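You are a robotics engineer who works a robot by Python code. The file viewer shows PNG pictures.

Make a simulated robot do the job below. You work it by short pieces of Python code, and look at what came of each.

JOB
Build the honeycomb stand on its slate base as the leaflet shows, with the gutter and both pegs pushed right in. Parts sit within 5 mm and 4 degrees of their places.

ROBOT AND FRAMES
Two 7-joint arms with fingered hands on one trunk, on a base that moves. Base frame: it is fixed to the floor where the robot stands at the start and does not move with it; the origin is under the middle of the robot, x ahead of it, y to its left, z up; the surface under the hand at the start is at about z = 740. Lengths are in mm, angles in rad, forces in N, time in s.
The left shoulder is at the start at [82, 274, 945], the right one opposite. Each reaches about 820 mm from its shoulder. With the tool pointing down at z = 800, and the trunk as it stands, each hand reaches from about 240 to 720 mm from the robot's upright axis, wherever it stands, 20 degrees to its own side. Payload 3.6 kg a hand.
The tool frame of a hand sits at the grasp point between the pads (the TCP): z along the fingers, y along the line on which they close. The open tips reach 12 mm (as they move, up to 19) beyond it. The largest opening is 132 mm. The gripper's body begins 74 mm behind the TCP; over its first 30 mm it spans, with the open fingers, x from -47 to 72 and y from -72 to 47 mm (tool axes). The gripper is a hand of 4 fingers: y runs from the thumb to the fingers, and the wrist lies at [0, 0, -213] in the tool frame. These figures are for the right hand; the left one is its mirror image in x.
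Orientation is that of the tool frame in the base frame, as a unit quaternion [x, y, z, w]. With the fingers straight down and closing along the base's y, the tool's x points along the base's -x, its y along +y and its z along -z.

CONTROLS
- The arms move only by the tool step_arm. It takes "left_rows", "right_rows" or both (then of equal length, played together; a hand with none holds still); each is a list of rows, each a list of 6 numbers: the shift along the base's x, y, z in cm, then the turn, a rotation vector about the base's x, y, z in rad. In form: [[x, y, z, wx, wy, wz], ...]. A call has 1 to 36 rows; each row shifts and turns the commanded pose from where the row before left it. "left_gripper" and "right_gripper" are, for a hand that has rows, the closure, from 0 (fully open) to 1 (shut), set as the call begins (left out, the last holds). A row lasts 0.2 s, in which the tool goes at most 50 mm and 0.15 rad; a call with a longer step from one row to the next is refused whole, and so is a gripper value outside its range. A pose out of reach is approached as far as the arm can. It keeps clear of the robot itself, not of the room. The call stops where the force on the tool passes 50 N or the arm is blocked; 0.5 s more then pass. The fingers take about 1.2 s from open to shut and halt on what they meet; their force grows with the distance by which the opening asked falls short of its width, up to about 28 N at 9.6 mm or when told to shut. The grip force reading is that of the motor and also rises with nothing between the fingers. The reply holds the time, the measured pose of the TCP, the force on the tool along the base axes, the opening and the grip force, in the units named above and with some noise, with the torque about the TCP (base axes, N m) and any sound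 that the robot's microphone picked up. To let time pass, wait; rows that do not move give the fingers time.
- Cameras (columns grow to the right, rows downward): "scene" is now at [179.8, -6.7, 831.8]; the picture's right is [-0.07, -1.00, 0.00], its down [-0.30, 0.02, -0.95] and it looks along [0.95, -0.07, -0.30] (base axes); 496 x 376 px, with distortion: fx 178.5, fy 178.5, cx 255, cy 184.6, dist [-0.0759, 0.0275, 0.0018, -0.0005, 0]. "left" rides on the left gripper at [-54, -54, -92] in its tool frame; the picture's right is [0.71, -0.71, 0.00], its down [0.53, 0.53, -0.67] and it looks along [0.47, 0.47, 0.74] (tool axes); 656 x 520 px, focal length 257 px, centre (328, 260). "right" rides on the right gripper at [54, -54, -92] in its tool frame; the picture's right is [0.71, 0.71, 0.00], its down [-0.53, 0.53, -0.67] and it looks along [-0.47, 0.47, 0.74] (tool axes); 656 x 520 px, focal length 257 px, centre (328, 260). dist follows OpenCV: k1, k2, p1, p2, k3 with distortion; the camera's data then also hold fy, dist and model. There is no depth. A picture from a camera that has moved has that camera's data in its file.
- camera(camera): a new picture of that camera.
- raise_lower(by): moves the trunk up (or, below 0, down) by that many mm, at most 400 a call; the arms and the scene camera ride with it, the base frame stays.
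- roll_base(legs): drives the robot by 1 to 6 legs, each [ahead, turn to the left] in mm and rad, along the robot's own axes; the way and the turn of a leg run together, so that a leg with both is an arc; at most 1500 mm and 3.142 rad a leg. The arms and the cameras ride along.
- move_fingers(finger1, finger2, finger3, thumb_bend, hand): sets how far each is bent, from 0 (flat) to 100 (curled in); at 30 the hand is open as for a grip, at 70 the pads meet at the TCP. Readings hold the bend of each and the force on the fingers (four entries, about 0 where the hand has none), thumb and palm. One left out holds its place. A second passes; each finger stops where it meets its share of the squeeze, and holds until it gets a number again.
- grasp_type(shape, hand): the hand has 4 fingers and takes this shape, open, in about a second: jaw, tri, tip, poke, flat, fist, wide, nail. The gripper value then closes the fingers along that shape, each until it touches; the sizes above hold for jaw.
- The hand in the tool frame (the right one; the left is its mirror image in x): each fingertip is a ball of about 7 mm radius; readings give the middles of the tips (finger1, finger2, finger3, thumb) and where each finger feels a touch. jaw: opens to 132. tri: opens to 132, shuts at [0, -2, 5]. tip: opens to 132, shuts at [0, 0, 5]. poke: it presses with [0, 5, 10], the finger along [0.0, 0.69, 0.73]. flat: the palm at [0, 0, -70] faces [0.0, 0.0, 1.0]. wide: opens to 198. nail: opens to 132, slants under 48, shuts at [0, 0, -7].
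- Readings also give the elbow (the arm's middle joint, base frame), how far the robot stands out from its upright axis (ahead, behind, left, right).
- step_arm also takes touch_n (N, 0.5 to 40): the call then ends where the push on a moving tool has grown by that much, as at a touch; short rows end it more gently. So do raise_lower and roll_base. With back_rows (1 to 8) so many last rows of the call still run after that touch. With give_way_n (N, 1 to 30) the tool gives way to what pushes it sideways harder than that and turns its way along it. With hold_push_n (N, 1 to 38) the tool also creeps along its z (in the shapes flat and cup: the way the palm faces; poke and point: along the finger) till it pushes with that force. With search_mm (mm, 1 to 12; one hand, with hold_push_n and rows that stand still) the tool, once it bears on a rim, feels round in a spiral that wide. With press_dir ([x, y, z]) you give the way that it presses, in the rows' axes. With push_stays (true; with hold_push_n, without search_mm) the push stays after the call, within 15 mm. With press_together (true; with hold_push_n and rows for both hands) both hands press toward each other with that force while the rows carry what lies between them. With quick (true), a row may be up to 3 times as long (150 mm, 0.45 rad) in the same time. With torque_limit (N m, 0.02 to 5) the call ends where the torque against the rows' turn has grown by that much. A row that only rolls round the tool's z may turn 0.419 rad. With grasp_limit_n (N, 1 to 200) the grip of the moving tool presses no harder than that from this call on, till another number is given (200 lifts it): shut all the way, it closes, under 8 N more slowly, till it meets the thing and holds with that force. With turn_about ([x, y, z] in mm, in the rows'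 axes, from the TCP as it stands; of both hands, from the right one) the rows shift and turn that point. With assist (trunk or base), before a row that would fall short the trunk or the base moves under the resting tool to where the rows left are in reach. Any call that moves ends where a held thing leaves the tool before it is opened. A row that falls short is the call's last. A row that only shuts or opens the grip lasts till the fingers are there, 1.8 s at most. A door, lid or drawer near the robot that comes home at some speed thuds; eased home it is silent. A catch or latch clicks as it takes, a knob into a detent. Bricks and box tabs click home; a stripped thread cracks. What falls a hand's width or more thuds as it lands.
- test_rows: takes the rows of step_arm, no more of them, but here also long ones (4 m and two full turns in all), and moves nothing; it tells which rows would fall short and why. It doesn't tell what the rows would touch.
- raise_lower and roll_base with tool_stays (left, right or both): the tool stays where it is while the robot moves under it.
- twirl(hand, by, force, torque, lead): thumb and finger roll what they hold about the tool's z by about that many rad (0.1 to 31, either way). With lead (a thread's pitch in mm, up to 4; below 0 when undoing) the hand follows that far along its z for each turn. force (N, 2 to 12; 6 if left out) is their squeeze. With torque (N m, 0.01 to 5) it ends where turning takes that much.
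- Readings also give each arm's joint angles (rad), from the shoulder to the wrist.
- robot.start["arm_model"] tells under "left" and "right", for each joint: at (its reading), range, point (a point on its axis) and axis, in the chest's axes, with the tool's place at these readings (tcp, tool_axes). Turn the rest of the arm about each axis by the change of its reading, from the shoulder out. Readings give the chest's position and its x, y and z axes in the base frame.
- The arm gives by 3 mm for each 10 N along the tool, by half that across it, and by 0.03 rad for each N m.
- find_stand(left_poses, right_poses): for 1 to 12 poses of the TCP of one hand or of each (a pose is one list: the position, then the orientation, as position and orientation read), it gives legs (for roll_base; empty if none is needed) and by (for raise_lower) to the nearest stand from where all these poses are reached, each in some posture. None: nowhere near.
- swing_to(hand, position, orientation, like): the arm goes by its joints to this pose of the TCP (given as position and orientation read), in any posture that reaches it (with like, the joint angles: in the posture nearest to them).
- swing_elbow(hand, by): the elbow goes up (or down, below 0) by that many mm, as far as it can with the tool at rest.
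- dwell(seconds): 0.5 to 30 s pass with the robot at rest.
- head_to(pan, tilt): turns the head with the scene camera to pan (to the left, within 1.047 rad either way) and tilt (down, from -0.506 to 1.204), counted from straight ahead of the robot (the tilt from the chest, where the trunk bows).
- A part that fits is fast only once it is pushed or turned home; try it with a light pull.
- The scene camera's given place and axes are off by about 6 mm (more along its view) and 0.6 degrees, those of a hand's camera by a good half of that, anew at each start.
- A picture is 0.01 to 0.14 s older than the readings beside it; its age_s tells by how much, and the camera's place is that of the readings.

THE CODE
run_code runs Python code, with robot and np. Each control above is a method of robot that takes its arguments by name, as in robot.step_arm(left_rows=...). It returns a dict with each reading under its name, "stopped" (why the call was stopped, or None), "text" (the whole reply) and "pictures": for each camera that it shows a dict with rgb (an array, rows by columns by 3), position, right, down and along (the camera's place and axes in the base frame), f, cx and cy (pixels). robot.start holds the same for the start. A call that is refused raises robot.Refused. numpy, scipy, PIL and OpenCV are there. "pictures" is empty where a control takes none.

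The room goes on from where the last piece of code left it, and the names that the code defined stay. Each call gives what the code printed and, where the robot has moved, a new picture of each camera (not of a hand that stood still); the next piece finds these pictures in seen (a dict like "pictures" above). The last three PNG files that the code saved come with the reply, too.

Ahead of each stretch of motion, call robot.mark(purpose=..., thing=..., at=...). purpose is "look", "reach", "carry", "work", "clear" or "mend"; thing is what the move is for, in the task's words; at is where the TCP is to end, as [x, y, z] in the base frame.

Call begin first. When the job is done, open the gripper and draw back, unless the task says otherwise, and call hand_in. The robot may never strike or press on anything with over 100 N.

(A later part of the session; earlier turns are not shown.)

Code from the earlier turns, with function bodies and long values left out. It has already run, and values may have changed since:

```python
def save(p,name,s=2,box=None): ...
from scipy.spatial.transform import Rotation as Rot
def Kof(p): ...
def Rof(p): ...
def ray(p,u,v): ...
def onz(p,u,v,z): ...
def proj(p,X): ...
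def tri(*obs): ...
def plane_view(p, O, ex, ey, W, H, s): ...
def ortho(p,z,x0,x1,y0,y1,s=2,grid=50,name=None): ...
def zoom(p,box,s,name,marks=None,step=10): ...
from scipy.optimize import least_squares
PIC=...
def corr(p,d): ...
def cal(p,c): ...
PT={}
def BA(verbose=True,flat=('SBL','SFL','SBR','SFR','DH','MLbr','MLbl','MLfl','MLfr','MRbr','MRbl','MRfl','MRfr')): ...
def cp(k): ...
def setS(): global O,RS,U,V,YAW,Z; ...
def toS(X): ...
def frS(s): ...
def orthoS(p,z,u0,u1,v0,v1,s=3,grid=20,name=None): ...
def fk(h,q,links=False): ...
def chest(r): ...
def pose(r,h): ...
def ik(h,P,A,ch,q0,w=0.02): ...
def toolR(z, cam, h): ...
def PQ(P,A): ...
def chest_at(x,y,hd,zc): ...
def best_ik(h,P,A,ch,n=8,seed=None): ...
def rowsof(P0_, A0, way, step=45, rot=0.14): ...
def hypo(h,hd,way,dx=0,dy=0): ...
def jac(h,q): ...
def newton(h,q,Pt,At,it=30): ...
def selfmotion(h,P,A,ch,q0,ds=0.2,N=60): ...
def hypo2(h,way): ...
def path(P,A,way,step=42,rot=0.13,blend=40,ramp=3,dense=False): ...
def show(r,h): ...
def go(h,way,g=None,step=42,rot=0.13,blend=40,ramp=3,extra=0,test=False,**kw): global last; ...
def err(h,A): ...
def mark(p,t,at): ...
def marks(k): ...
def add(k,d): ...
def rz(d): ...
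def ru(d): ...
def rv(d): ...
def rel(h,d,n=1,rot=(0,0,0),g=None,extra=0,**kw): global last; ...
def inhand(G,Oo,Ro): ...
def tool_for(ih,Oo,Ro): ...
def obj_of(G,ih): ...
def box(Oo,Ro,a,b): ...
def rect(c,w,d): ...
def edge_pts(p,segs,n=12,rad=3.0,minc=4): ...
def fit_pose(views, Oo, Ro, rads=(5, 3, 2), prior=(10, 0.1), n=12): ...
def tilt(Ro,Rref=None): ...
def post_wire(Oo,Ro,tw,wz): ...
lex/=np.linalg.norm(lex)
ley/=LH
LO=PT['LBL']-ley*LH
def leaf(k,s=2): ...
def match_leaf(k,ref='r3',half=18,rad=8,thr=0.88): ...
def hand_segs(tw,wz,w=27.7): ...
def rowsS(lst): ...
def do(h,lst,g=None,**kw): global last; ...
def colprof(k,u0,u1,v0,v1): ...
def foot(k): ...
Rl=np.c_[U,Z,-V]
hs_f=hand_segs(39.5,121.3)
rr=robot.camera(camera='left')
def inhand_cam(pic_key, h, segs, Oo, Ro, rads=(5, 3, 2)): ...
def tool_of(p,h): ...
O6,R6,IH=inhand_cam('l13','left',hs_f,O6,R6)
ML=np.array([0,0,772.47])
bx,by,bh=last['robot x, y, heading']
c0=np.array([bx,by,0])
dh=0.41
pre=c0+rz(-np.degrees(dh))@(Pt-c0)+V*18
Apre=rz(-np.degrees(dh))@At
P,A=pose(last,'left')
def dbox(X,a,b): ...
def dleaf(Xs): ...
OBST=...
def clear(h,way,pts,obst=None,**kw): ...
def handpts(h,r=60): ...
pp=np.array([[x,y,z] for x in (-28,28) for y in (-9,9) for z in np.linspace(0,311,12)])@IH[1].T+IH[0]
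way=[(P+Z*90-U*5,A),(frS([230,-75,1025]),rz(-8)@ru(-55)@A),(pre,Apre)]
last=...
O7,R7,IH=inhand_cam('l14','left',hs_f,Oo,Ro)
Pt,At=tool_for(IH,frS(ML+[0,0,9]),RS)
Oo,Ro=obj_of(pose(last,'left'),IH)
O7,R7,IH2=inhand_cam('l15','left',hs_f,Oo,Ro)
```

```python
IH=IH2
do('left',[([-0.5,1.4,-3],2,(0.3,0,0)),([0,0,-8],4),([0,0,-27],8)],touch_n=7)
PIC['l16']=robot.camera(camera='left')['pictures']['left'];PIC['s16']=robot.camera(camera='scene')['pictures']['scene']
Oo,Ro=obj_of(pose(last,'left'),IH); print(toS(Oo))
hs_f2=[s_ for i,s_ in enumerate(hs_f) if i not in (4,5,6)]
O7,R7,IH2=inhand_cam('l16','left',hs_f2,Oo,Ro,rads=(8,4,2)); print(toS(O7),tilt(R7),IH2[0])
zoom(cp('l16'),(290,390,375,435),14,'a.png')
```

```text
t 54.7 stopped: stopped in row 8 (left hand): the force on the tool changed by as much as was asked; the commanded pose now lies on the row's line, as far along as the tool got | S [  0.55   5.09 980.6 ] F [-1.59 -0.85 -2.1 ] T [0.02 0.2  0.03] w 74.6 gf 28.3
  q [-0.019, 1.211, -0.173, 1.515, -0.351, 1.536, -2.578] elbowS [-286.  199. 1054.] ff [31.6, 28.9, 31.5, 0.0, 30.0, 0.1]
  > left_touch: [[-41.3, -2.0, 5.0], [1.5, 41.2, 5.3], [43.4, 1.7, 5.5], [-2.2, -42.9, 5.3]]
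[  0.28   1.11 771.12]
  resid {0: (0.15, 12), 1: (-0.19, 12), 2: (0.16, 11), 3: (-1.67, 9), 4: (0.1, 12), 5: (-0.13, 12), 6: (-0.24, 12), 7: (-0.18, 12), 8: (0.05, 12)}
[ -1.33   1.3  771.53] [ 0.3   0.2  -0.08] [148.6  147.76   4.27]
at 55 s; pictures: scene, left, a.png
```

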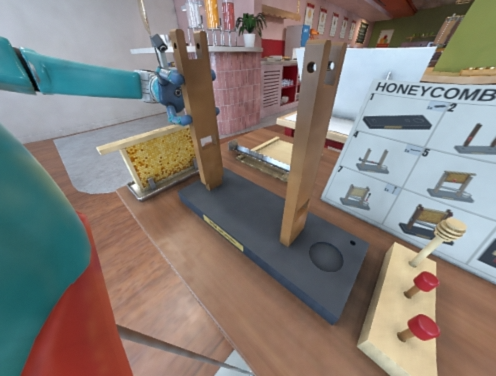

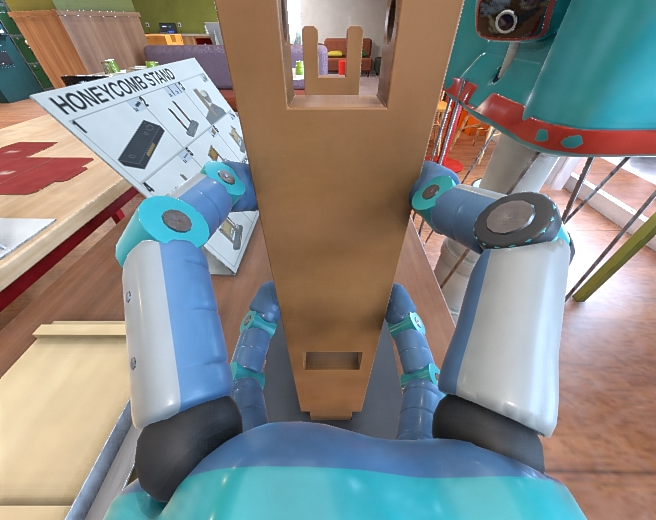

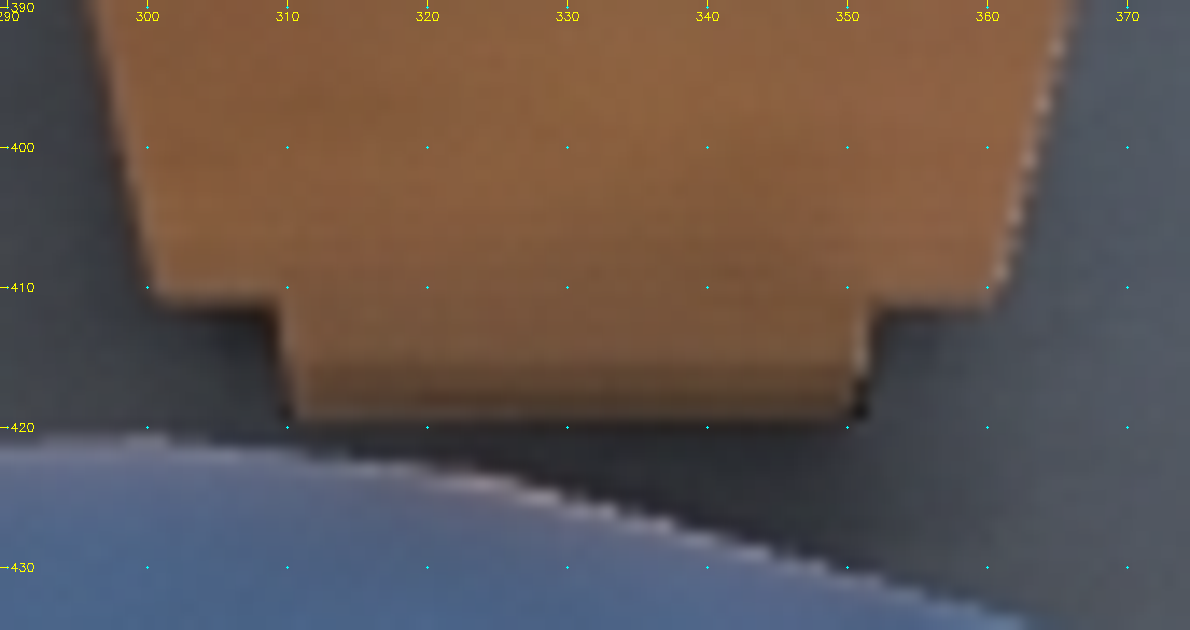

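```python
do('left',[([-1.3,0,0],1),([0,0,-6],4),([0,0,-22],7)],touch_n=7)
PIC['l16']=robot.camera(camera='left')['pictures']['left'];PIC['s16']=robot.camera(camera='scene')['pictures']['scene']
Oo,Ro=obj_of(pose(last,'left'),IH); print(toS(Oo))
O7,R7,IH2=inhand_cam('l16','left',hs_f2,Oo,Ro,rads=(8,4,2)); print(toS(O7),tilt(R7),IH2[0])
zoom(cp('l16'),(290,390,375,435),14,'a.png')
```

```text
t 57.7 stopped: stopped in row 12 (left hand): the force on the tool changed by as much as was asked; the commanded pose now lies on the row's line, as far along as the tool got | S [ -1.93   5.42 959.8 ] F [ 0.11 -0.08  2.3 ] T [ 0.09 -0.03 -0.02] w 74.6 gf 28.1
  q [-0.009, 1.168, -0.197, 1.471, -0.389, 1.557, -2.609] elbowS [-277.  193. 1046.] ff [31.0, 32.2, 31.9, 0.0, 30.7, 0.1]
  > left_touch: [[-40.3, -2.3, 4.5], [1.5, 41.3, 5.7], [42.6, 2.1, 5.0], [-2.6, -43.7, 5.1]]
[ -1.23   0.81 750.33]
  resid {0: (0.21, 12), 1: (-0.32, 12), 2: (0.08, 12), 3: (-1.19, 6), 4: (0.06, 12), 5: (-0.04, 12), 6: (-0.55, 12), 7: (-0.24, 12), 8: (0.03, 12)}
[ -1.62   0.84 749.93] [ 0.33 -0.11 -0.4 ] [148.19 147.98   3.59]
at 58 s; pictures: scene, left, a.png
```

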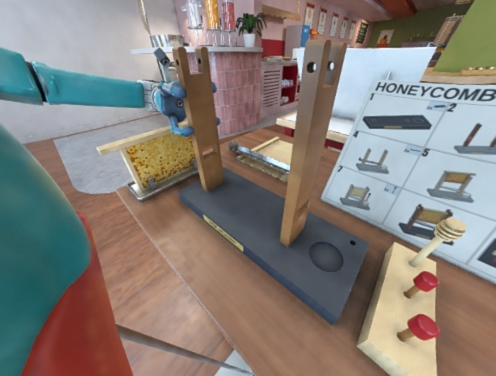

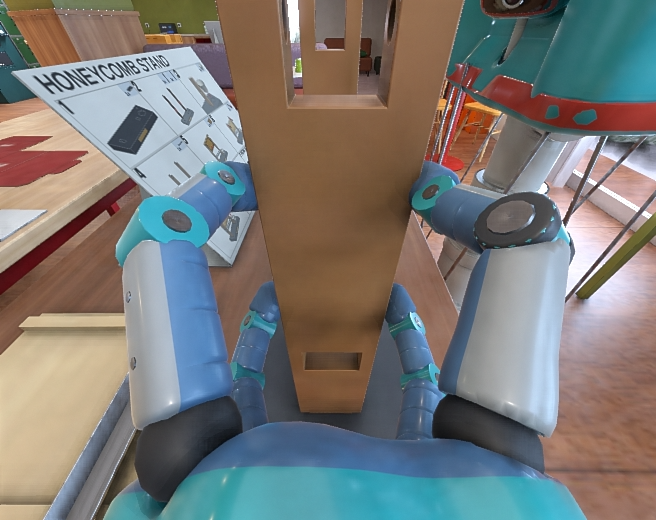

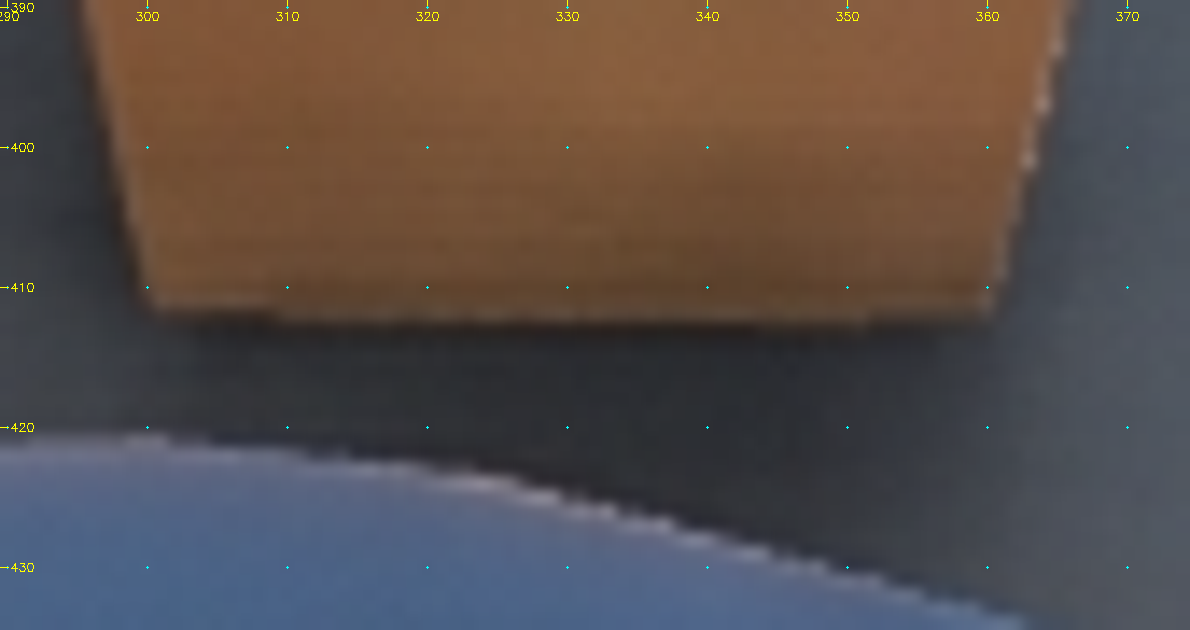

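```python
zoom(cp('l3'),(365,255,430,315),14,'a.png')
zoom(cp('r14'),(380,180,470,270),11,'b.png')
zoom(cp('s3'),(190,130,290,190),12,'c.png')
```

```text
at 58 s; pictures: a.png, b.png, c.png
```

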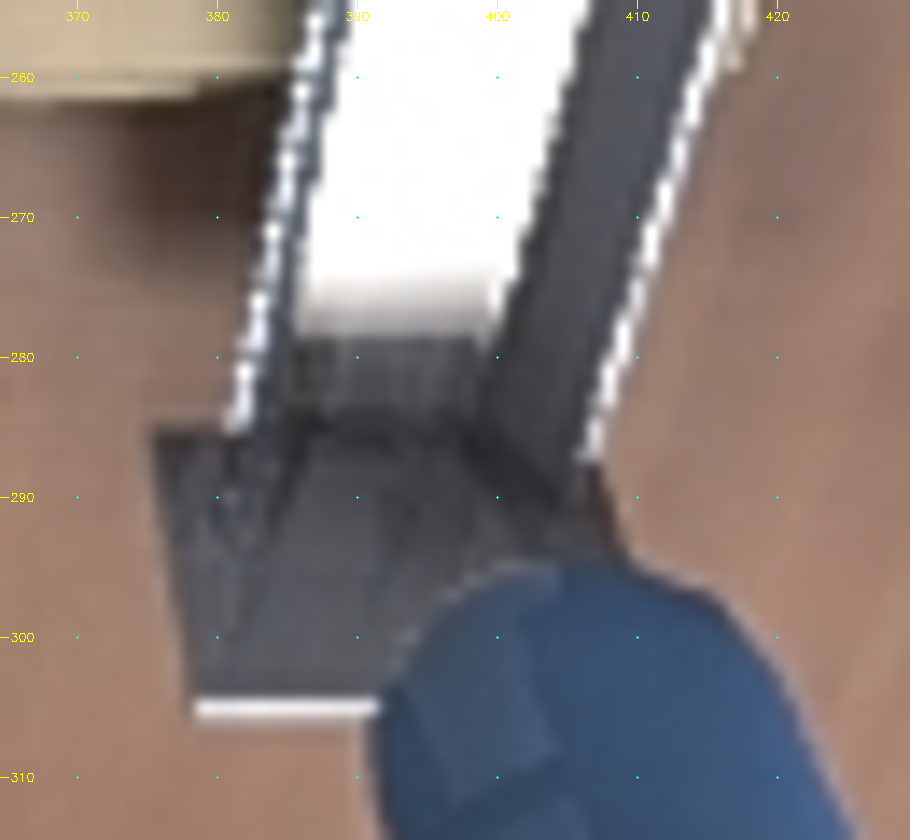

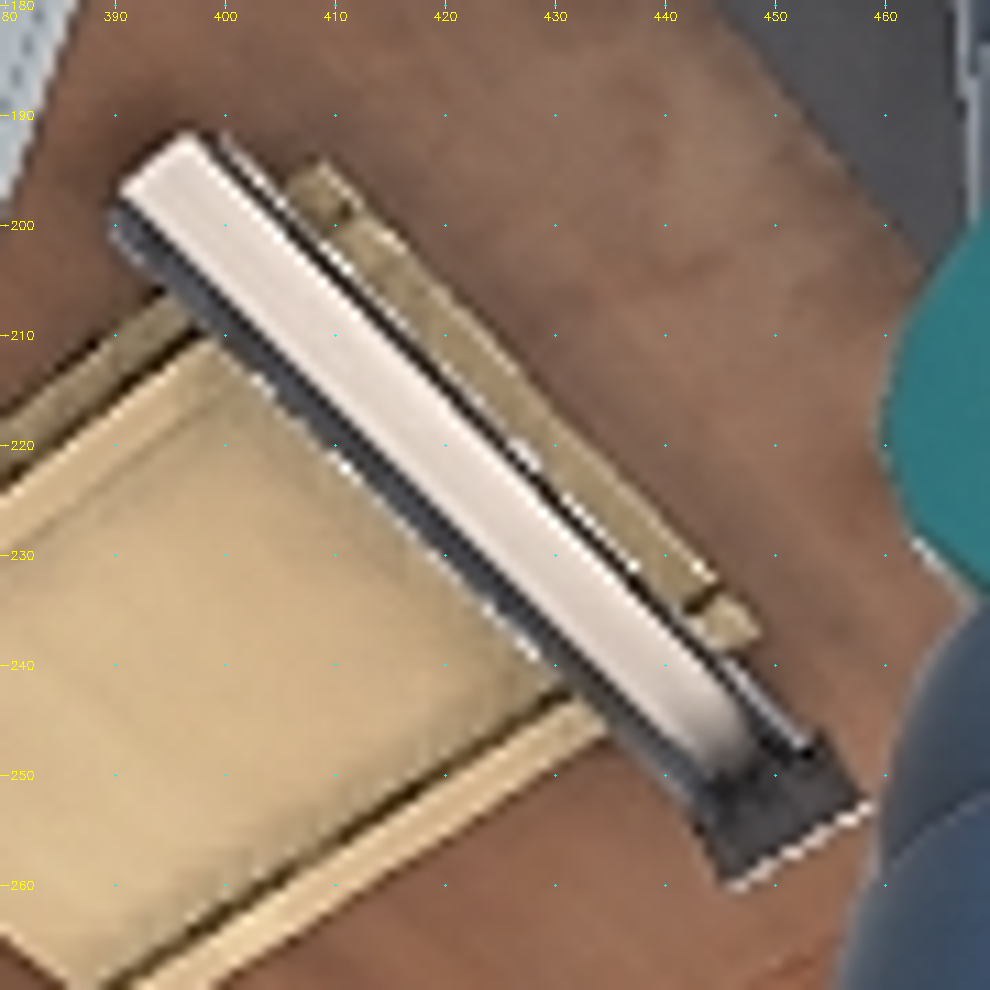

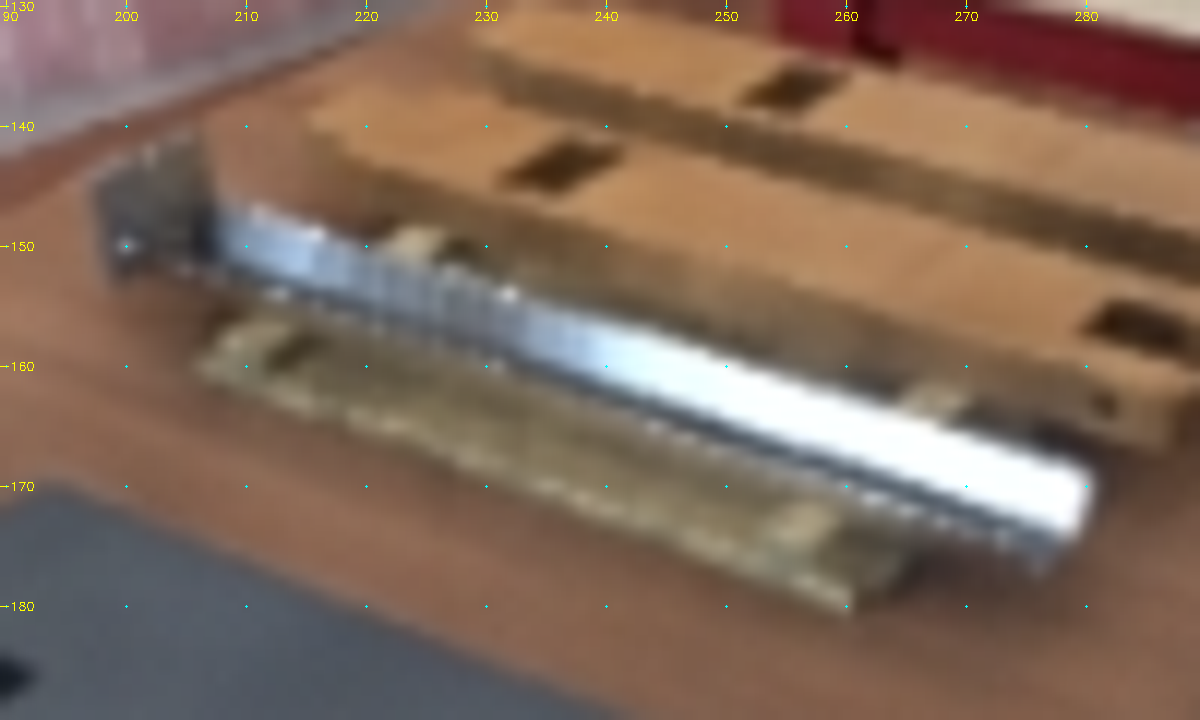

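```python
def T_(**kw):
    X,e=tri(*[(cp(k),*uv) for k,uv in kw.items()]); return np.round(toS(X),1),[x.tolist() for x in e]
print('plate top far',T_(l3=(378.3,304.3),l11=(444.3,290.4),r14=(445.3,260),s3=(205.8,139.8)))
print('plate top near',T_(r14=(458.5,252.3),s3=(197,145)))
print('plate bot far',T_(l3=(375.2,285.3),l11=(436.3,271.8)))
print('rim near end',T_(l3=(406.7,287.5),l11=(468.6,278.6),r14=(452.7,248),s3=(200,150)))
print('rim far end',T_(l3=(381.3,285.4),l11=(447,270.6)))
print('floor near end',T_(l3=(398.5,284.6),l11=(460.8,272)))
print('tip floor near',T_(r14=(396.8,191.5),r0=(383,236.3),r1=(369.2,179.6),r3=(422,199.6)))
print('tip floor far',T_(r14=(390.3,196.6),r0=(373.5,241.3),r1=(362,184.3),r3=(416.6,205.3)))
print('tip rim far',T_(r14=(389.5,200.5),r0=(371.7,247.7),s3=(280.3,168.5)))
print('tip rim near',T_(r14=(399.5,191.8),r0=(387,238.8),s3=(276.3,174.7)))
zoom(cp('l4'),(380,0,656,440),3,'a.png',step=20)
```

```text
plate top far (array([215.1, 135.1, 791.1]), [[0.1, 0.6], [0.2, 0.9], [0.2, 0.0], [0.5, 0.5]])
plate top near (array([169.7, 134.3, 791.5]), [[-0.1, -0.0], [-0.1, -0.0]])
plate bot far (array([214.7, 134.8, 755.6]), [[-0.1, -0.3], [0.1, 0.3]])
rim near end (array([175.7, 129. , 769.9]), [[-1.3, 2.3], [0.8, -2.1], [0.7, 0.1], [0.4, 0.3]])
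rim far end (array([211.3, 115.7, 772.9]), [[-0.1, -0.5], [0.1, 0.5]])
floor near end (array([182.4, 131.3, 758.6]), [[0.0, 0.2], [-0.1, -0.2]])
tip floor near (array([ 184.4, -159.4,  754.6]), [[-0.2, -0.1], [0.1, -0.1], [-0.0, 0.1], [0.2, 0.0]])
tip floor far (array([ 206.5, -158.7,  753.8]), [[-0.0, 0.1], [-0.1, 0.2], [0.2, -0.1], [-0.2, -0.1]])
tip rim far (array([ 211.5, -161.1,  772.7]), [[0.0, 0.2], [0.2, 0.1], [0.2, 0.2]])
tip rim near (array([ 176.6, -164.5,  773.9]), [[-0.3, -0.1], [0.1, -0.2], [-0.2, -0.2]])
at 58 s; pictures: a.png
```

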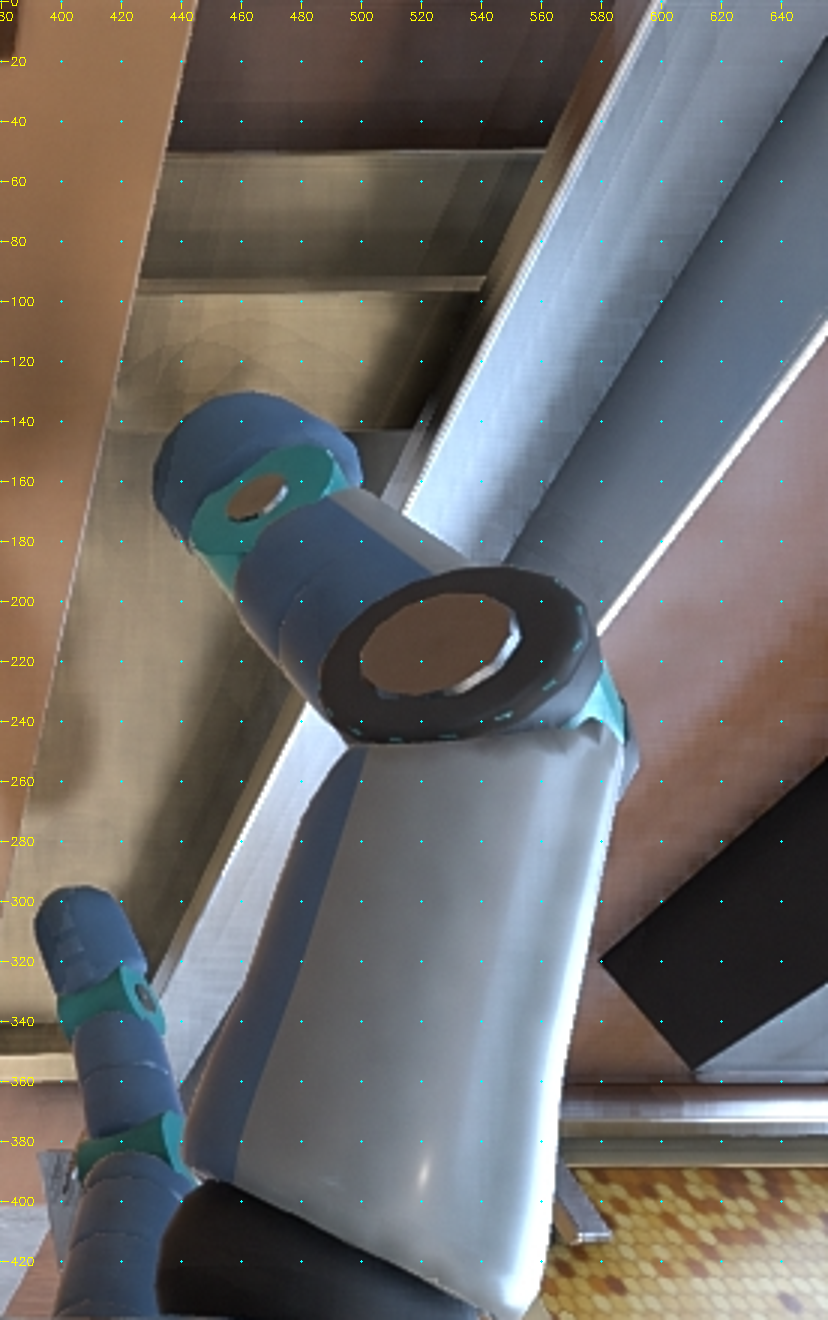

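```python
print({n:toS(PT[n]) for n in ('Ftop1','Ftop2','Fun1','Fun2','Fbot1')})
OBST['postL']=((-28,-9,772),(28,9,1059)); OBST['gutter']=((170,-162,740),(216,137,792))
def handpts(h,r=60):
    s=-1 if h=='left' else 1; p=[]
    for a in np.arange(16)*np.pi/8:
        for z,rad in ((-74,47),(-100,48),(-125,46),(-150,42),(-180,45),(-213,52),(-255,45)): p.append([rad*np.cos(a),rad*np.sin(a),z])
    for a in np.arange(4)*np.pi/2:
        e=np.array([np.cos(a),np.sin(a),0]);t=np.array([-np.sin(a),np.cos(a),0])
        for z,rad in ((5,r),(-6,r+6),(-18,r+12 if r>30 else 0.6*r+27),(-40,0.35*r+45),(-70,38)):
            for b in np.arange(6)*np.pi/3: p.append(e*(rad+9*np.cos(b))+t*9*np.sin(b)+[0,0,z])
        p.append(e*r+[0,0,12])
    for d in ([18,-18,0],[10,-10,-35],[0,0,15],[14,14,-10],[-14,-14,-10]): p.append([(54+d[0])*s,-54+d[1],-92+d[2]])
    return np.array(p,float)
P,A=pose(last,'left')
A_g=ru(-12)@toolR(-Z,V,'left'); print(A_g[:,2]@RS)
Amid=ru(-45)@toolR(-Z,U,'left')
way=[(P+V*55+Z*15,A),(frS([70,110,1010]),Amid),(frS([192,135,900]),A_g)]
go('left',way,test=True); print(clear('left',way,handpts('left',60)))
```

```text
{'Ftop1': array([108.46, 151.99, 886.97]), 'Ftop2': array([108.83, 176.25, 887.97]), 'Fun1': array([ 71.36, 152.17, 875.28]), 'Fun2': array([-128.72,  150.29,  877.32]), 'Fbot1': array([ 69.74, 153.95, 742.  ])}
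[ 0.   -0.21 -0.98]
30 every row is in reach
{'postR': 250, 'gutter': 97, 'frame': 23, 'slate': 137, 'rack': 141, 'postL': 24, 'leaf': 293}
at 58 s; pictures: scene
```

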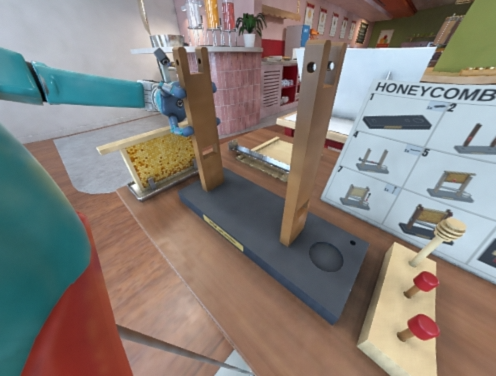

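```python
mark('clear','the post with the wide tenon',frS([192,135,900]))
do('left',[([0,0,0],1)],g=0.25)
P,A=pose(last,'left')
way=[(P+V*55+Z*18,A),(frS([110,115,1020]),Amid),(frS([194,135,900]),A_g)]
print(clear('left',way,handpts('left',57)))
if last['left_gripper_width']>90: go('left',way,step=42,rot=0.14,blend=30)
print(err('left',A_g))
```

```text
t 59.1 stopped: None | S [ -0.39   3.94 959.2 ] F [-1.04 -0.46  0.1 ] T [-0.03  0.02  0.03] w 99.6 gf 0.0
  q [-0.009, 1.166, -0.197, 1.471, -0.389, 1.557, -2.611] elbowS [-277.  193. 1046.] ff [0.1, 0.0, 0.1, 0.0, 0.0, 0.0]
{'postR': 248, 'gutter': 96, 'frame': 32, 'slate': 140, 'rack': 141, 'postL': 21, 'leaf': 296}
t 65.2 stopped: None | S [193.92 135.49 898.2 ] F [ 1.11  0.67 -0.4 ] T [-0.    0.01  0.02] w 100.2 gf 0.1
  q [1.056, 1.187, -1.1, 0.93, -1.342, 1.426, 0.731] elbowS [ -93.  145. 1152.] ff [0.0, 0.1, 0.0, 0.1, 0.0, 0.0]
[-0.24 -0.07  0.17]
at 65 s; pictures: scene, left
```

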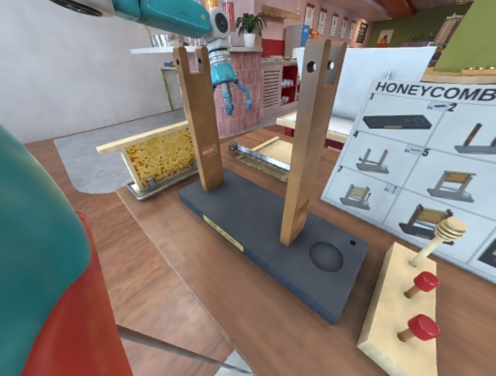

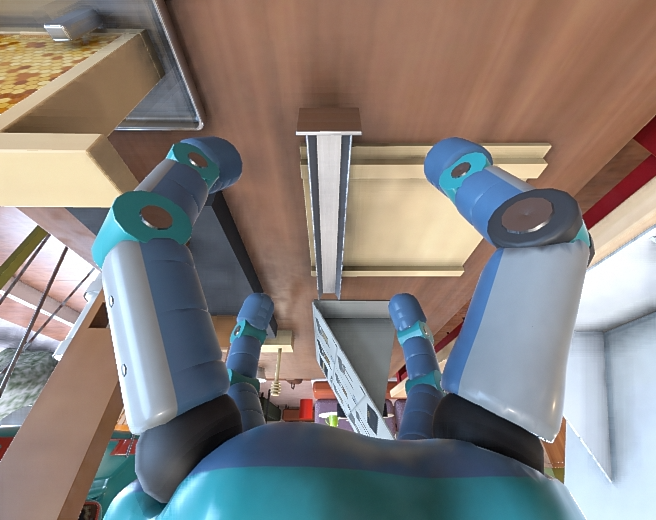

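```python
PIC['l17']=seen['left'];PIC['s17']=seen['scene']
def circ(c,r,n=48): a=np.linspace(0,2*np.pi,n+1); return frS(np.c_[c[0]+r*np.cos(a),c[1]+r*np.sin(a),np.full(n+1,c[2])])
def fit_circle(pts):
    A=np.c_[2*pts[:,:2],np.ones(len(pts))]; s=np.linalg.lstsq(A,(pts[:,:2]**2).sum(1),rcond=None)[0]; return s[:2],np.sqrt(s[2]+s[0]**2+s[1]**2)
def circle_edges(p,c,r,rad=3,n=40,sel=None):
    C=circ(c,r,n); segs=[(C[i],C[i+1]) for i in range(n) if sel is None or sel(i/n*360)]
    return np.array([e[2] for e in edge_pts(p,segs,2,rad)])
zs=772.47
for k in ('r1','r3','s1','s3','s17'):
    c=np.array([0,-293,zs]);r_=28.5
    for it in range(3):
        q=circle_edges(cp(k),c,r_,3 if it==0 else 2); X=np.array([toS(onz(cp(k),*x,zs)) for x in q]); cc,r_=fit_circle(X); c[:2]=cc
    print(k,c,r_,np.std(np.linalg.norm(X[:,:2]-cc,axis=1)))
rim=[(383.3,188),(386,183.7),(393,182),(402,183.3),(410,186.7),(418,192),(424,198),(426.7,204),(424.5,208.7),(417,210.5),(408,209.3),(399,206),(391,201),(385.5,195)]
base=[(382.5,206),(386,211.5),(392,215.3),(400,217.3),(405,216)]
def f(x):
    R_=np.array([toS(onz(cp('s2'),*q,740.5+x[2]))[:2] for q in rim]);B_=np.array([toS(onz(cp('s2'),*q,740.5))[:2] for q in base])
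    return np.r_[np.linalg.norm(R_-x[:2],axis=1)-x[3],np.linalg.norm(B_-x[:2],axis=1)-x[4],(x[4]-27)*0.5]
s=least_squares(f,[0,-790,40,42,27]); print(s.x,np.abs(s.fun).max()); BW=s.x
print(pose(last,'right'),last['right_joint angles'])
```

```text
r1 [   0.14 -298.15  772.47] 28.547690540815225 0.24770360215544757
r3 [   0.06 -298.68  772.47] 28.484996242328446 0.31487879961209164
s1 [   0.29 -298.21  772.47] 28.554920677245633 0.26435964685292285
s3 [   0.27 -298.28  772.47] 28.505509518804857 0.16441366978592253
s17 [   0.56 -298.37  772.47] 28.428240863241065 0.19788110014454516
[ -84.45 -732.29   73.36   35.3    35.58] 16.026846597530977
(array([ 454.5, -166.9, 1324.2]), array([[-0.98,  0.18, -0.  ],
       [ 0.18,  0.98,  0.  ],
       [ 0.  ,  0.  , -1.  ]])) [2.243, 0.565, -1.41, 0.805, 2.115, -2.019, -0.738]
at 65 s; pictures: none, as the robot has not moved
```

```python
for h_ in (30,40,50):
    R_=np.array([toS(onz(cp('s2'),*q,740.5+h_))[:2] for q in rim]); c_,r_=fit_circle(R_); print(h_,c_,r_,np.std(np.linalg.norm(R_-c_,axis=1)))
B_=np.array([toS(onz(cp('s2'),*q,740.5))[:2] for q in base]); print(B_,fit_circle(B_))
c_,r_=fit_circle(np.array([toS(onz(cp('s2'),*q,780.5))[:2] for q in rim]))
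s=least_squares(f,[c_[0],c_[1],40,r_,27]); print(s.x,np.abs(s.fun).max()); BW=s.x
zoom(cp('s2'),(360,165,450,235),10,'c.png',[circ([BW[0],BW[1],740.5],BW[4]),circ([BW[0],BW[1],740.5+BW[2]],BW[3])])
```

```text
30 [ -62.98 -794.78] 42.060555356515906 0.5849000354820698
40 [ -67.69 -780.29] 40.508205832384434 0.5633128433004831
50 [ -72.4 -765.8] 38.95585630825092 0.5417256511188121
[[ -55.05 -759.08]
 [ -69.64 -753.39]
 [ -82.16 -757.21]
 [ -92.45 -769.3 ]
 [ -94.   -783.01]] (array([ -69.96, -778.13]), np.float64(24.371428149268997))
[ -68.22 -779.48   40.6    40.4    25.86] 1.568035244484868
at 65 s; pictures: c.png
```

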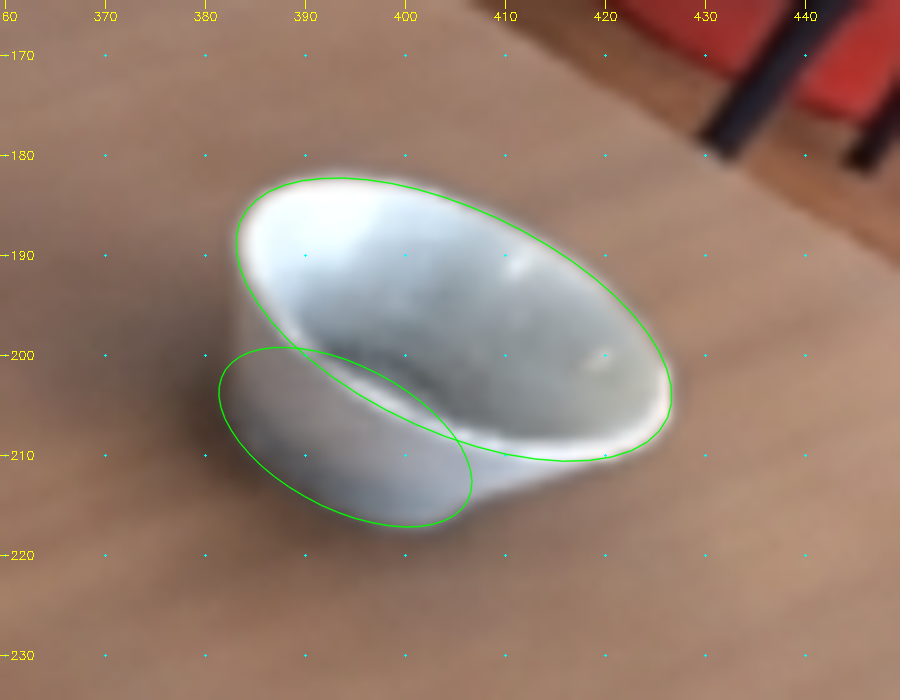

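```python
A_b=ru(8)@toolR(-Z,-V,'right'); print(A_b[:,2]@RS)
hov=frS([-68.5,-790,880])
way=[(frS([-60,-780,1050]),A_b),(hov,A_b)]
go('right',way+[(frS([-68.5,-780,774]),A_b),(frS([-60,-740,890]),A_b),(frS([-35,-400,890]),A_b),(frS([0,-299,870]),A_b),(frS([0,-299,800]),A_b)],test=True,step=200,rot=0.5)
mark('reach','the bowl',frS([-68.5,-780,774]))
go('right',way,g=0.18,step=48,blend=60)
PIC['r18']=robot.camera(camera='right')['pictures']['right']
zoom(cp('r18'),(220,40,440,260),5,'c.png',[circ([BW[0],BW[1],740.5+BW[2]],BW[3])])
```

```text
[ 0.    0.14 -0.99]
9 every row is in reach
t 69.1 stopped: None | S [ -70.12 -791.24  881.9 ] F [-0.17 -0.23  0.4 ] T [-0.03 -0.   -0.02] w 108.0 gf 0.0
  q [1.187, 1.812, -1.672, 2.283, 1.576, -0.911, -1.724] elbowS [-269. -956. 1254.] ff [0.1, 0.0, 0.0, 0.0, 0.1, 0.0]
at 69 s; pictures: scene, right, c.png
```

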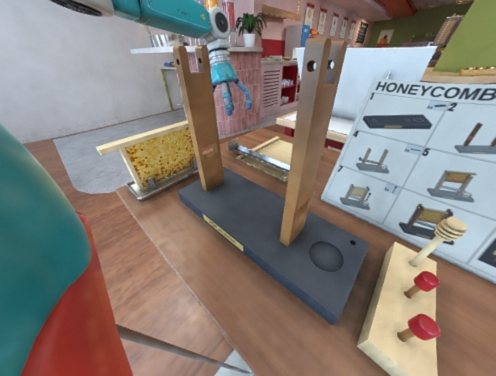

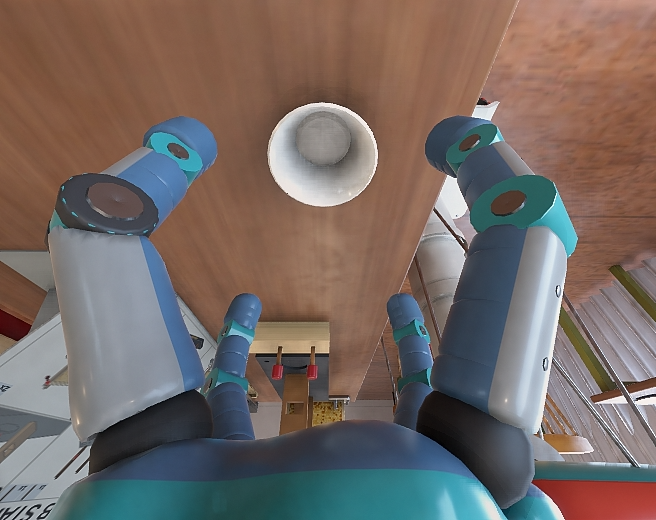

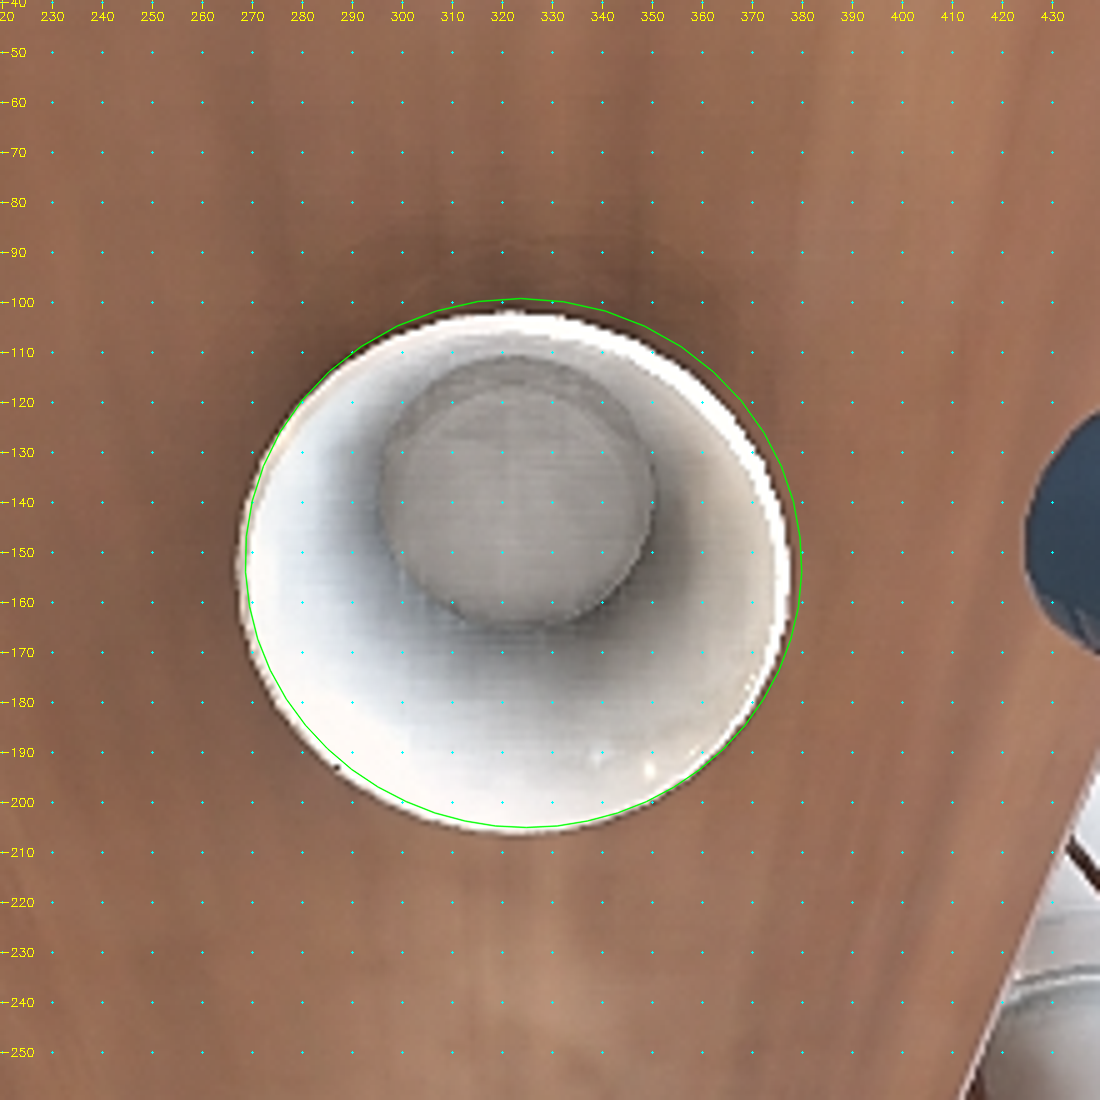

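```python
c=np.array([BW[0],BW[1],781.]);r_=40
for it in range(3):
    q=circle_edges(cp('r18'),c,r_,4 if it==0 else 2); X=np.array([toS(onz(cp('r18'),*x,781)) for x in q]); cc,r_=fit_circle(X); c[:2]=cc
print(c,r_)
tg=frS([c[0],c[1],773])
go('right',[(frS([c[0],c[1]-1,820]),A_b),(tg+V*1.0+U*1.0-Z*1.5,A_b)],step=28,blend=20)
print(err('right',A_b))
```

```text
[ -66.85 -777.98  781.  ] 40.28695172427679
t 70.7 stopped: None | S [ -66.52 -776.24  770.6 ] F [-0.49 -0.07 -0.2 ] T [-0.01  0.01  0.01] w 108.0 gf 0.0
  q [1.082, 1.529, -1.855, 2.112, 1.293, -0.677, -1.522] elbowS [-205. -948. 1193.] ff [0.0, 0.1, 0.0, 0.0, 0.0, 0.0]
[0.16 0.12 0.19]
at 71 s; pictures: scene, right
```

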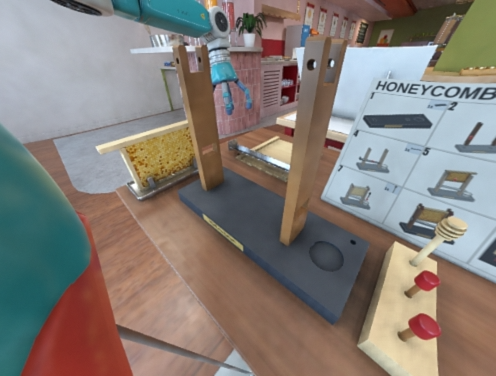

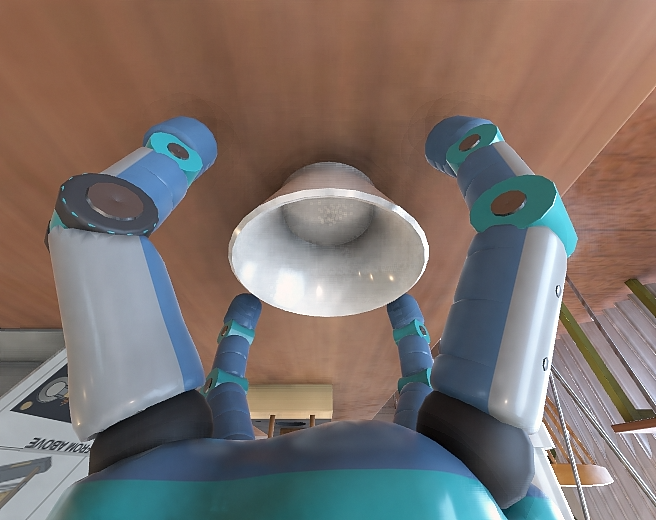

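```python
PIC['r19']=seen['right']
do('right',[([-0.3,-1.4,1.5],1),([0,0,0],7)],g=1.0,grasp_limit_n=10)
print(last['right_fingertips'])
PIC['r20']=robot.camera(camera='right')['pictures']['right']
def bowl_segs(n=24): a=np.linspace(0,2*np.pi,n+1); C=np.c_[40.2*np.cos(a),40.2*np.sin(a),np.full(n+1,40.)]; return [(C[i],C[i+1]) for i in range(n)]
zoom(cp('r20'),(180,100,480,340),4,'c.png',[circ([c[0],c[1],781],40.2),circ([c[0],c[1],741],25)],step=20)
```

```text
t 72.7 stopped: None | S [ -66.62 -778.27  772.8 ] F [0.   1.32 0.  ] T [ 0.02 -0.03  0.  ] w 68.6 gf 0.2
  q [1.086, 1.532, -1.855, 2.112, 1.3, -0.679, -1.529] elbowS [-207. -950. 1198.] ff [1.2, 1.0, 1.0, 0.0, 0.0, 0.0]
  > right_touch: [[35.3, 0.2, 3.2], [-0.1, 36.1, 3.0], [-34.8, -0.1, 3.0], -]
[[40.3, 0.0, 7.1], [0.3, 41.3, 5.4], [-40.1, 0.4, 5.6], [-0.2, -42.2, 4.7]]
at 73 s; pictures: scene, right, c.png
```

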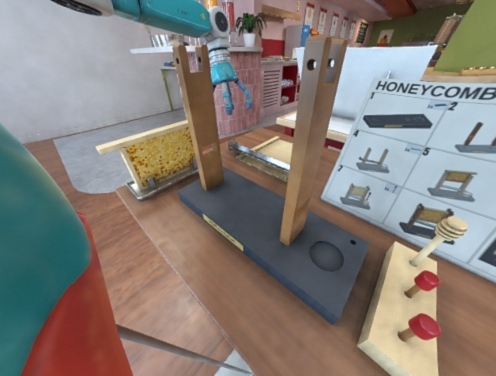

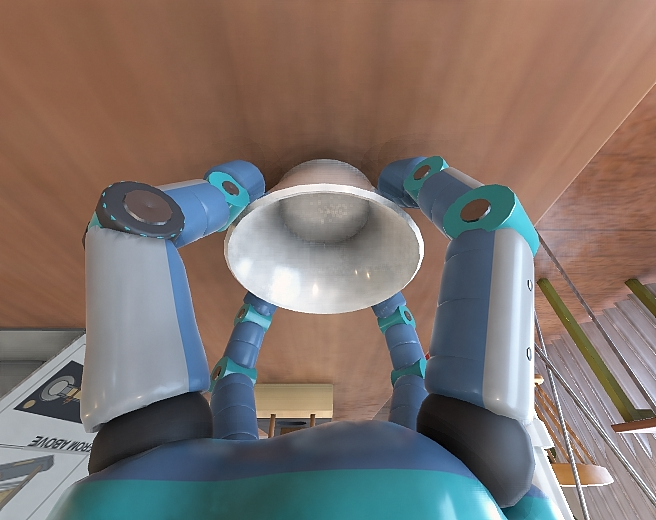

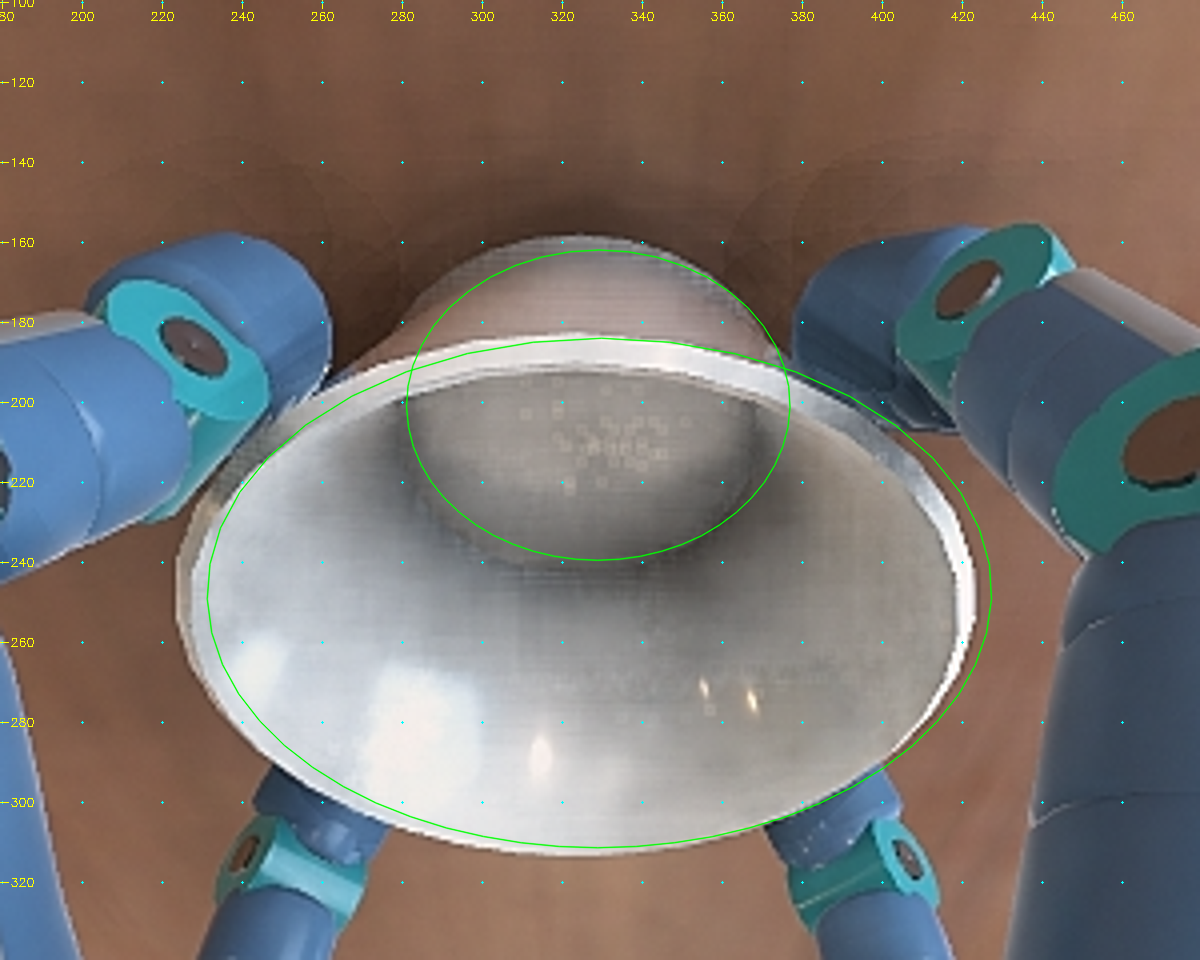

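```python
last=robot.dwell(seconds=0.8); show(last,'right'); print(last['right_fingertips'])
if last['right_finger_force']>6:
    P,A=pose(last,'right'); 
    way=[(P+Z*45,A),(frS([-55,-640,900]),A_b),(frS([-35,-410,900]),A_b),(frS([0,-305,880]),A_b),(frS([0,-299,822]),A_b)]
    OBST['pegs']=((-58,-428,740),(28,-403,832)); OBST['dipper']=((60,-430,740),(90,-400,882))
    print(clear('right',way,np.vstack([handpts('right',41),[[40*np.cos(a),40*np.sin(a),z] for a in np.arange(12)*np.pi/6 for z in (-8,33)]]),step=35,blend=40))
    mark('carry','the bowl',frS([0,-299,799]))
    go('right',way,step=35,blend=40,extra=1); print(err('right',A_b))
```

```text
t 73.6 stopped: None | S [ -66.6  -778.37  772.5 ] F [0.06 0.92 0.8 ] T [ 0.02 -0.01 -0.04] w 62.9 gf 9.9
  q [1.084, 1.532, -1.855, 2.112, 1.3, -0.679, -1.529] elbowS [-207. -950. 1198.] ff [8.9, 7.9, 8.3, 0.0, 7.6, 0.0]
  > right_touch: [[35.5, 0.3, 3.4], [-0.4, 35.5, 3.0], [-33.7, -0.2, 2.6], [0.1, -31.6, 4.2]]
[[39.0, -0.8, 4.5], [0.2, 40.0, 5.2], [-37.3, -0.6, 4.5], [-0.4, -36.8, 5.0]]
{'postR': 16, 'gutter': 168, 'frame': 404, 'slate': 11, 'rack': 199, 'postL': 246, 'pegs': 24, 'dipper': 35, 'leaf': 128}
t 78.3 stopped: None | S [  -0.34 -297.85  821.3 ] F [0.14 0.43 0.3 ] T [0.02 0.02 0.01] w 62.9 gf 10.2
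  q [1.456, 0.162, -1.599, 1.546, 1.381, -1.121, -0.674] elbowS [  -3. -602. 1124.] ff [8.1, 9.1, 7.7, 0.0, 8.2, 0.1]
  > right_touch: [[33.7, -0.5, 4.0], [0.1, 35.5, 3.0], [-33.3, 0.0, 3.2], [0.1, -32.4, 3.6]]
[ 0.   -0.04 -0.44]
at 78 s; pictures: scene, right
```

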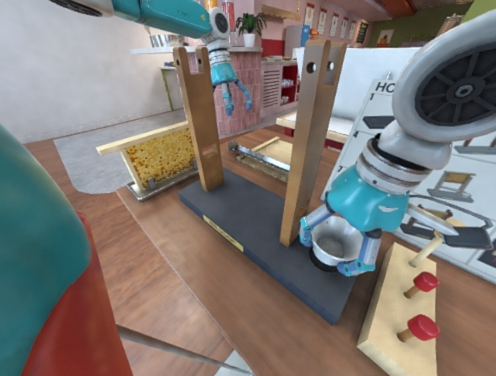

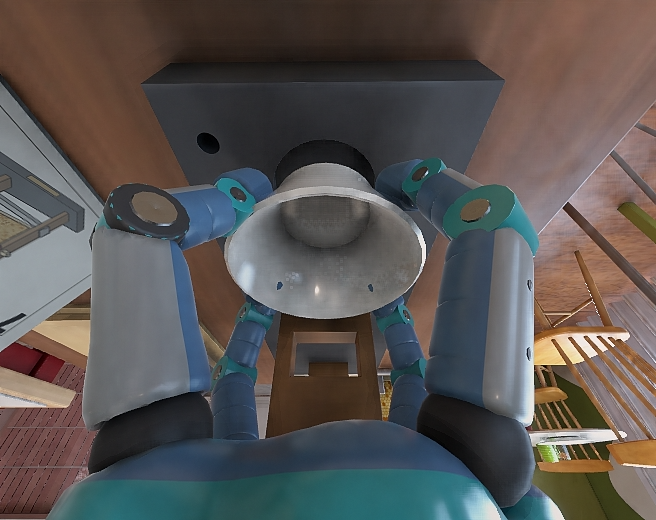

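```python
PIC['r21']=seen['right'];PIC['s21']=seen['scene']
zoom(cp('r21'),(130,50,520,330),3,'a.png',[[PT[n]] for n in ('SBR','SFR','SFRb','DH')]+[circ([0.2,-298.3,zs],28.5)],step=20)
zoom(cp('r21'),(135,55,235,165),8,'b.png')
zoom(cp('r21'),(450,50,520,100),10,'c.png')
```

```text
at 78 s; pictures: a.png, b.png, c.png
```

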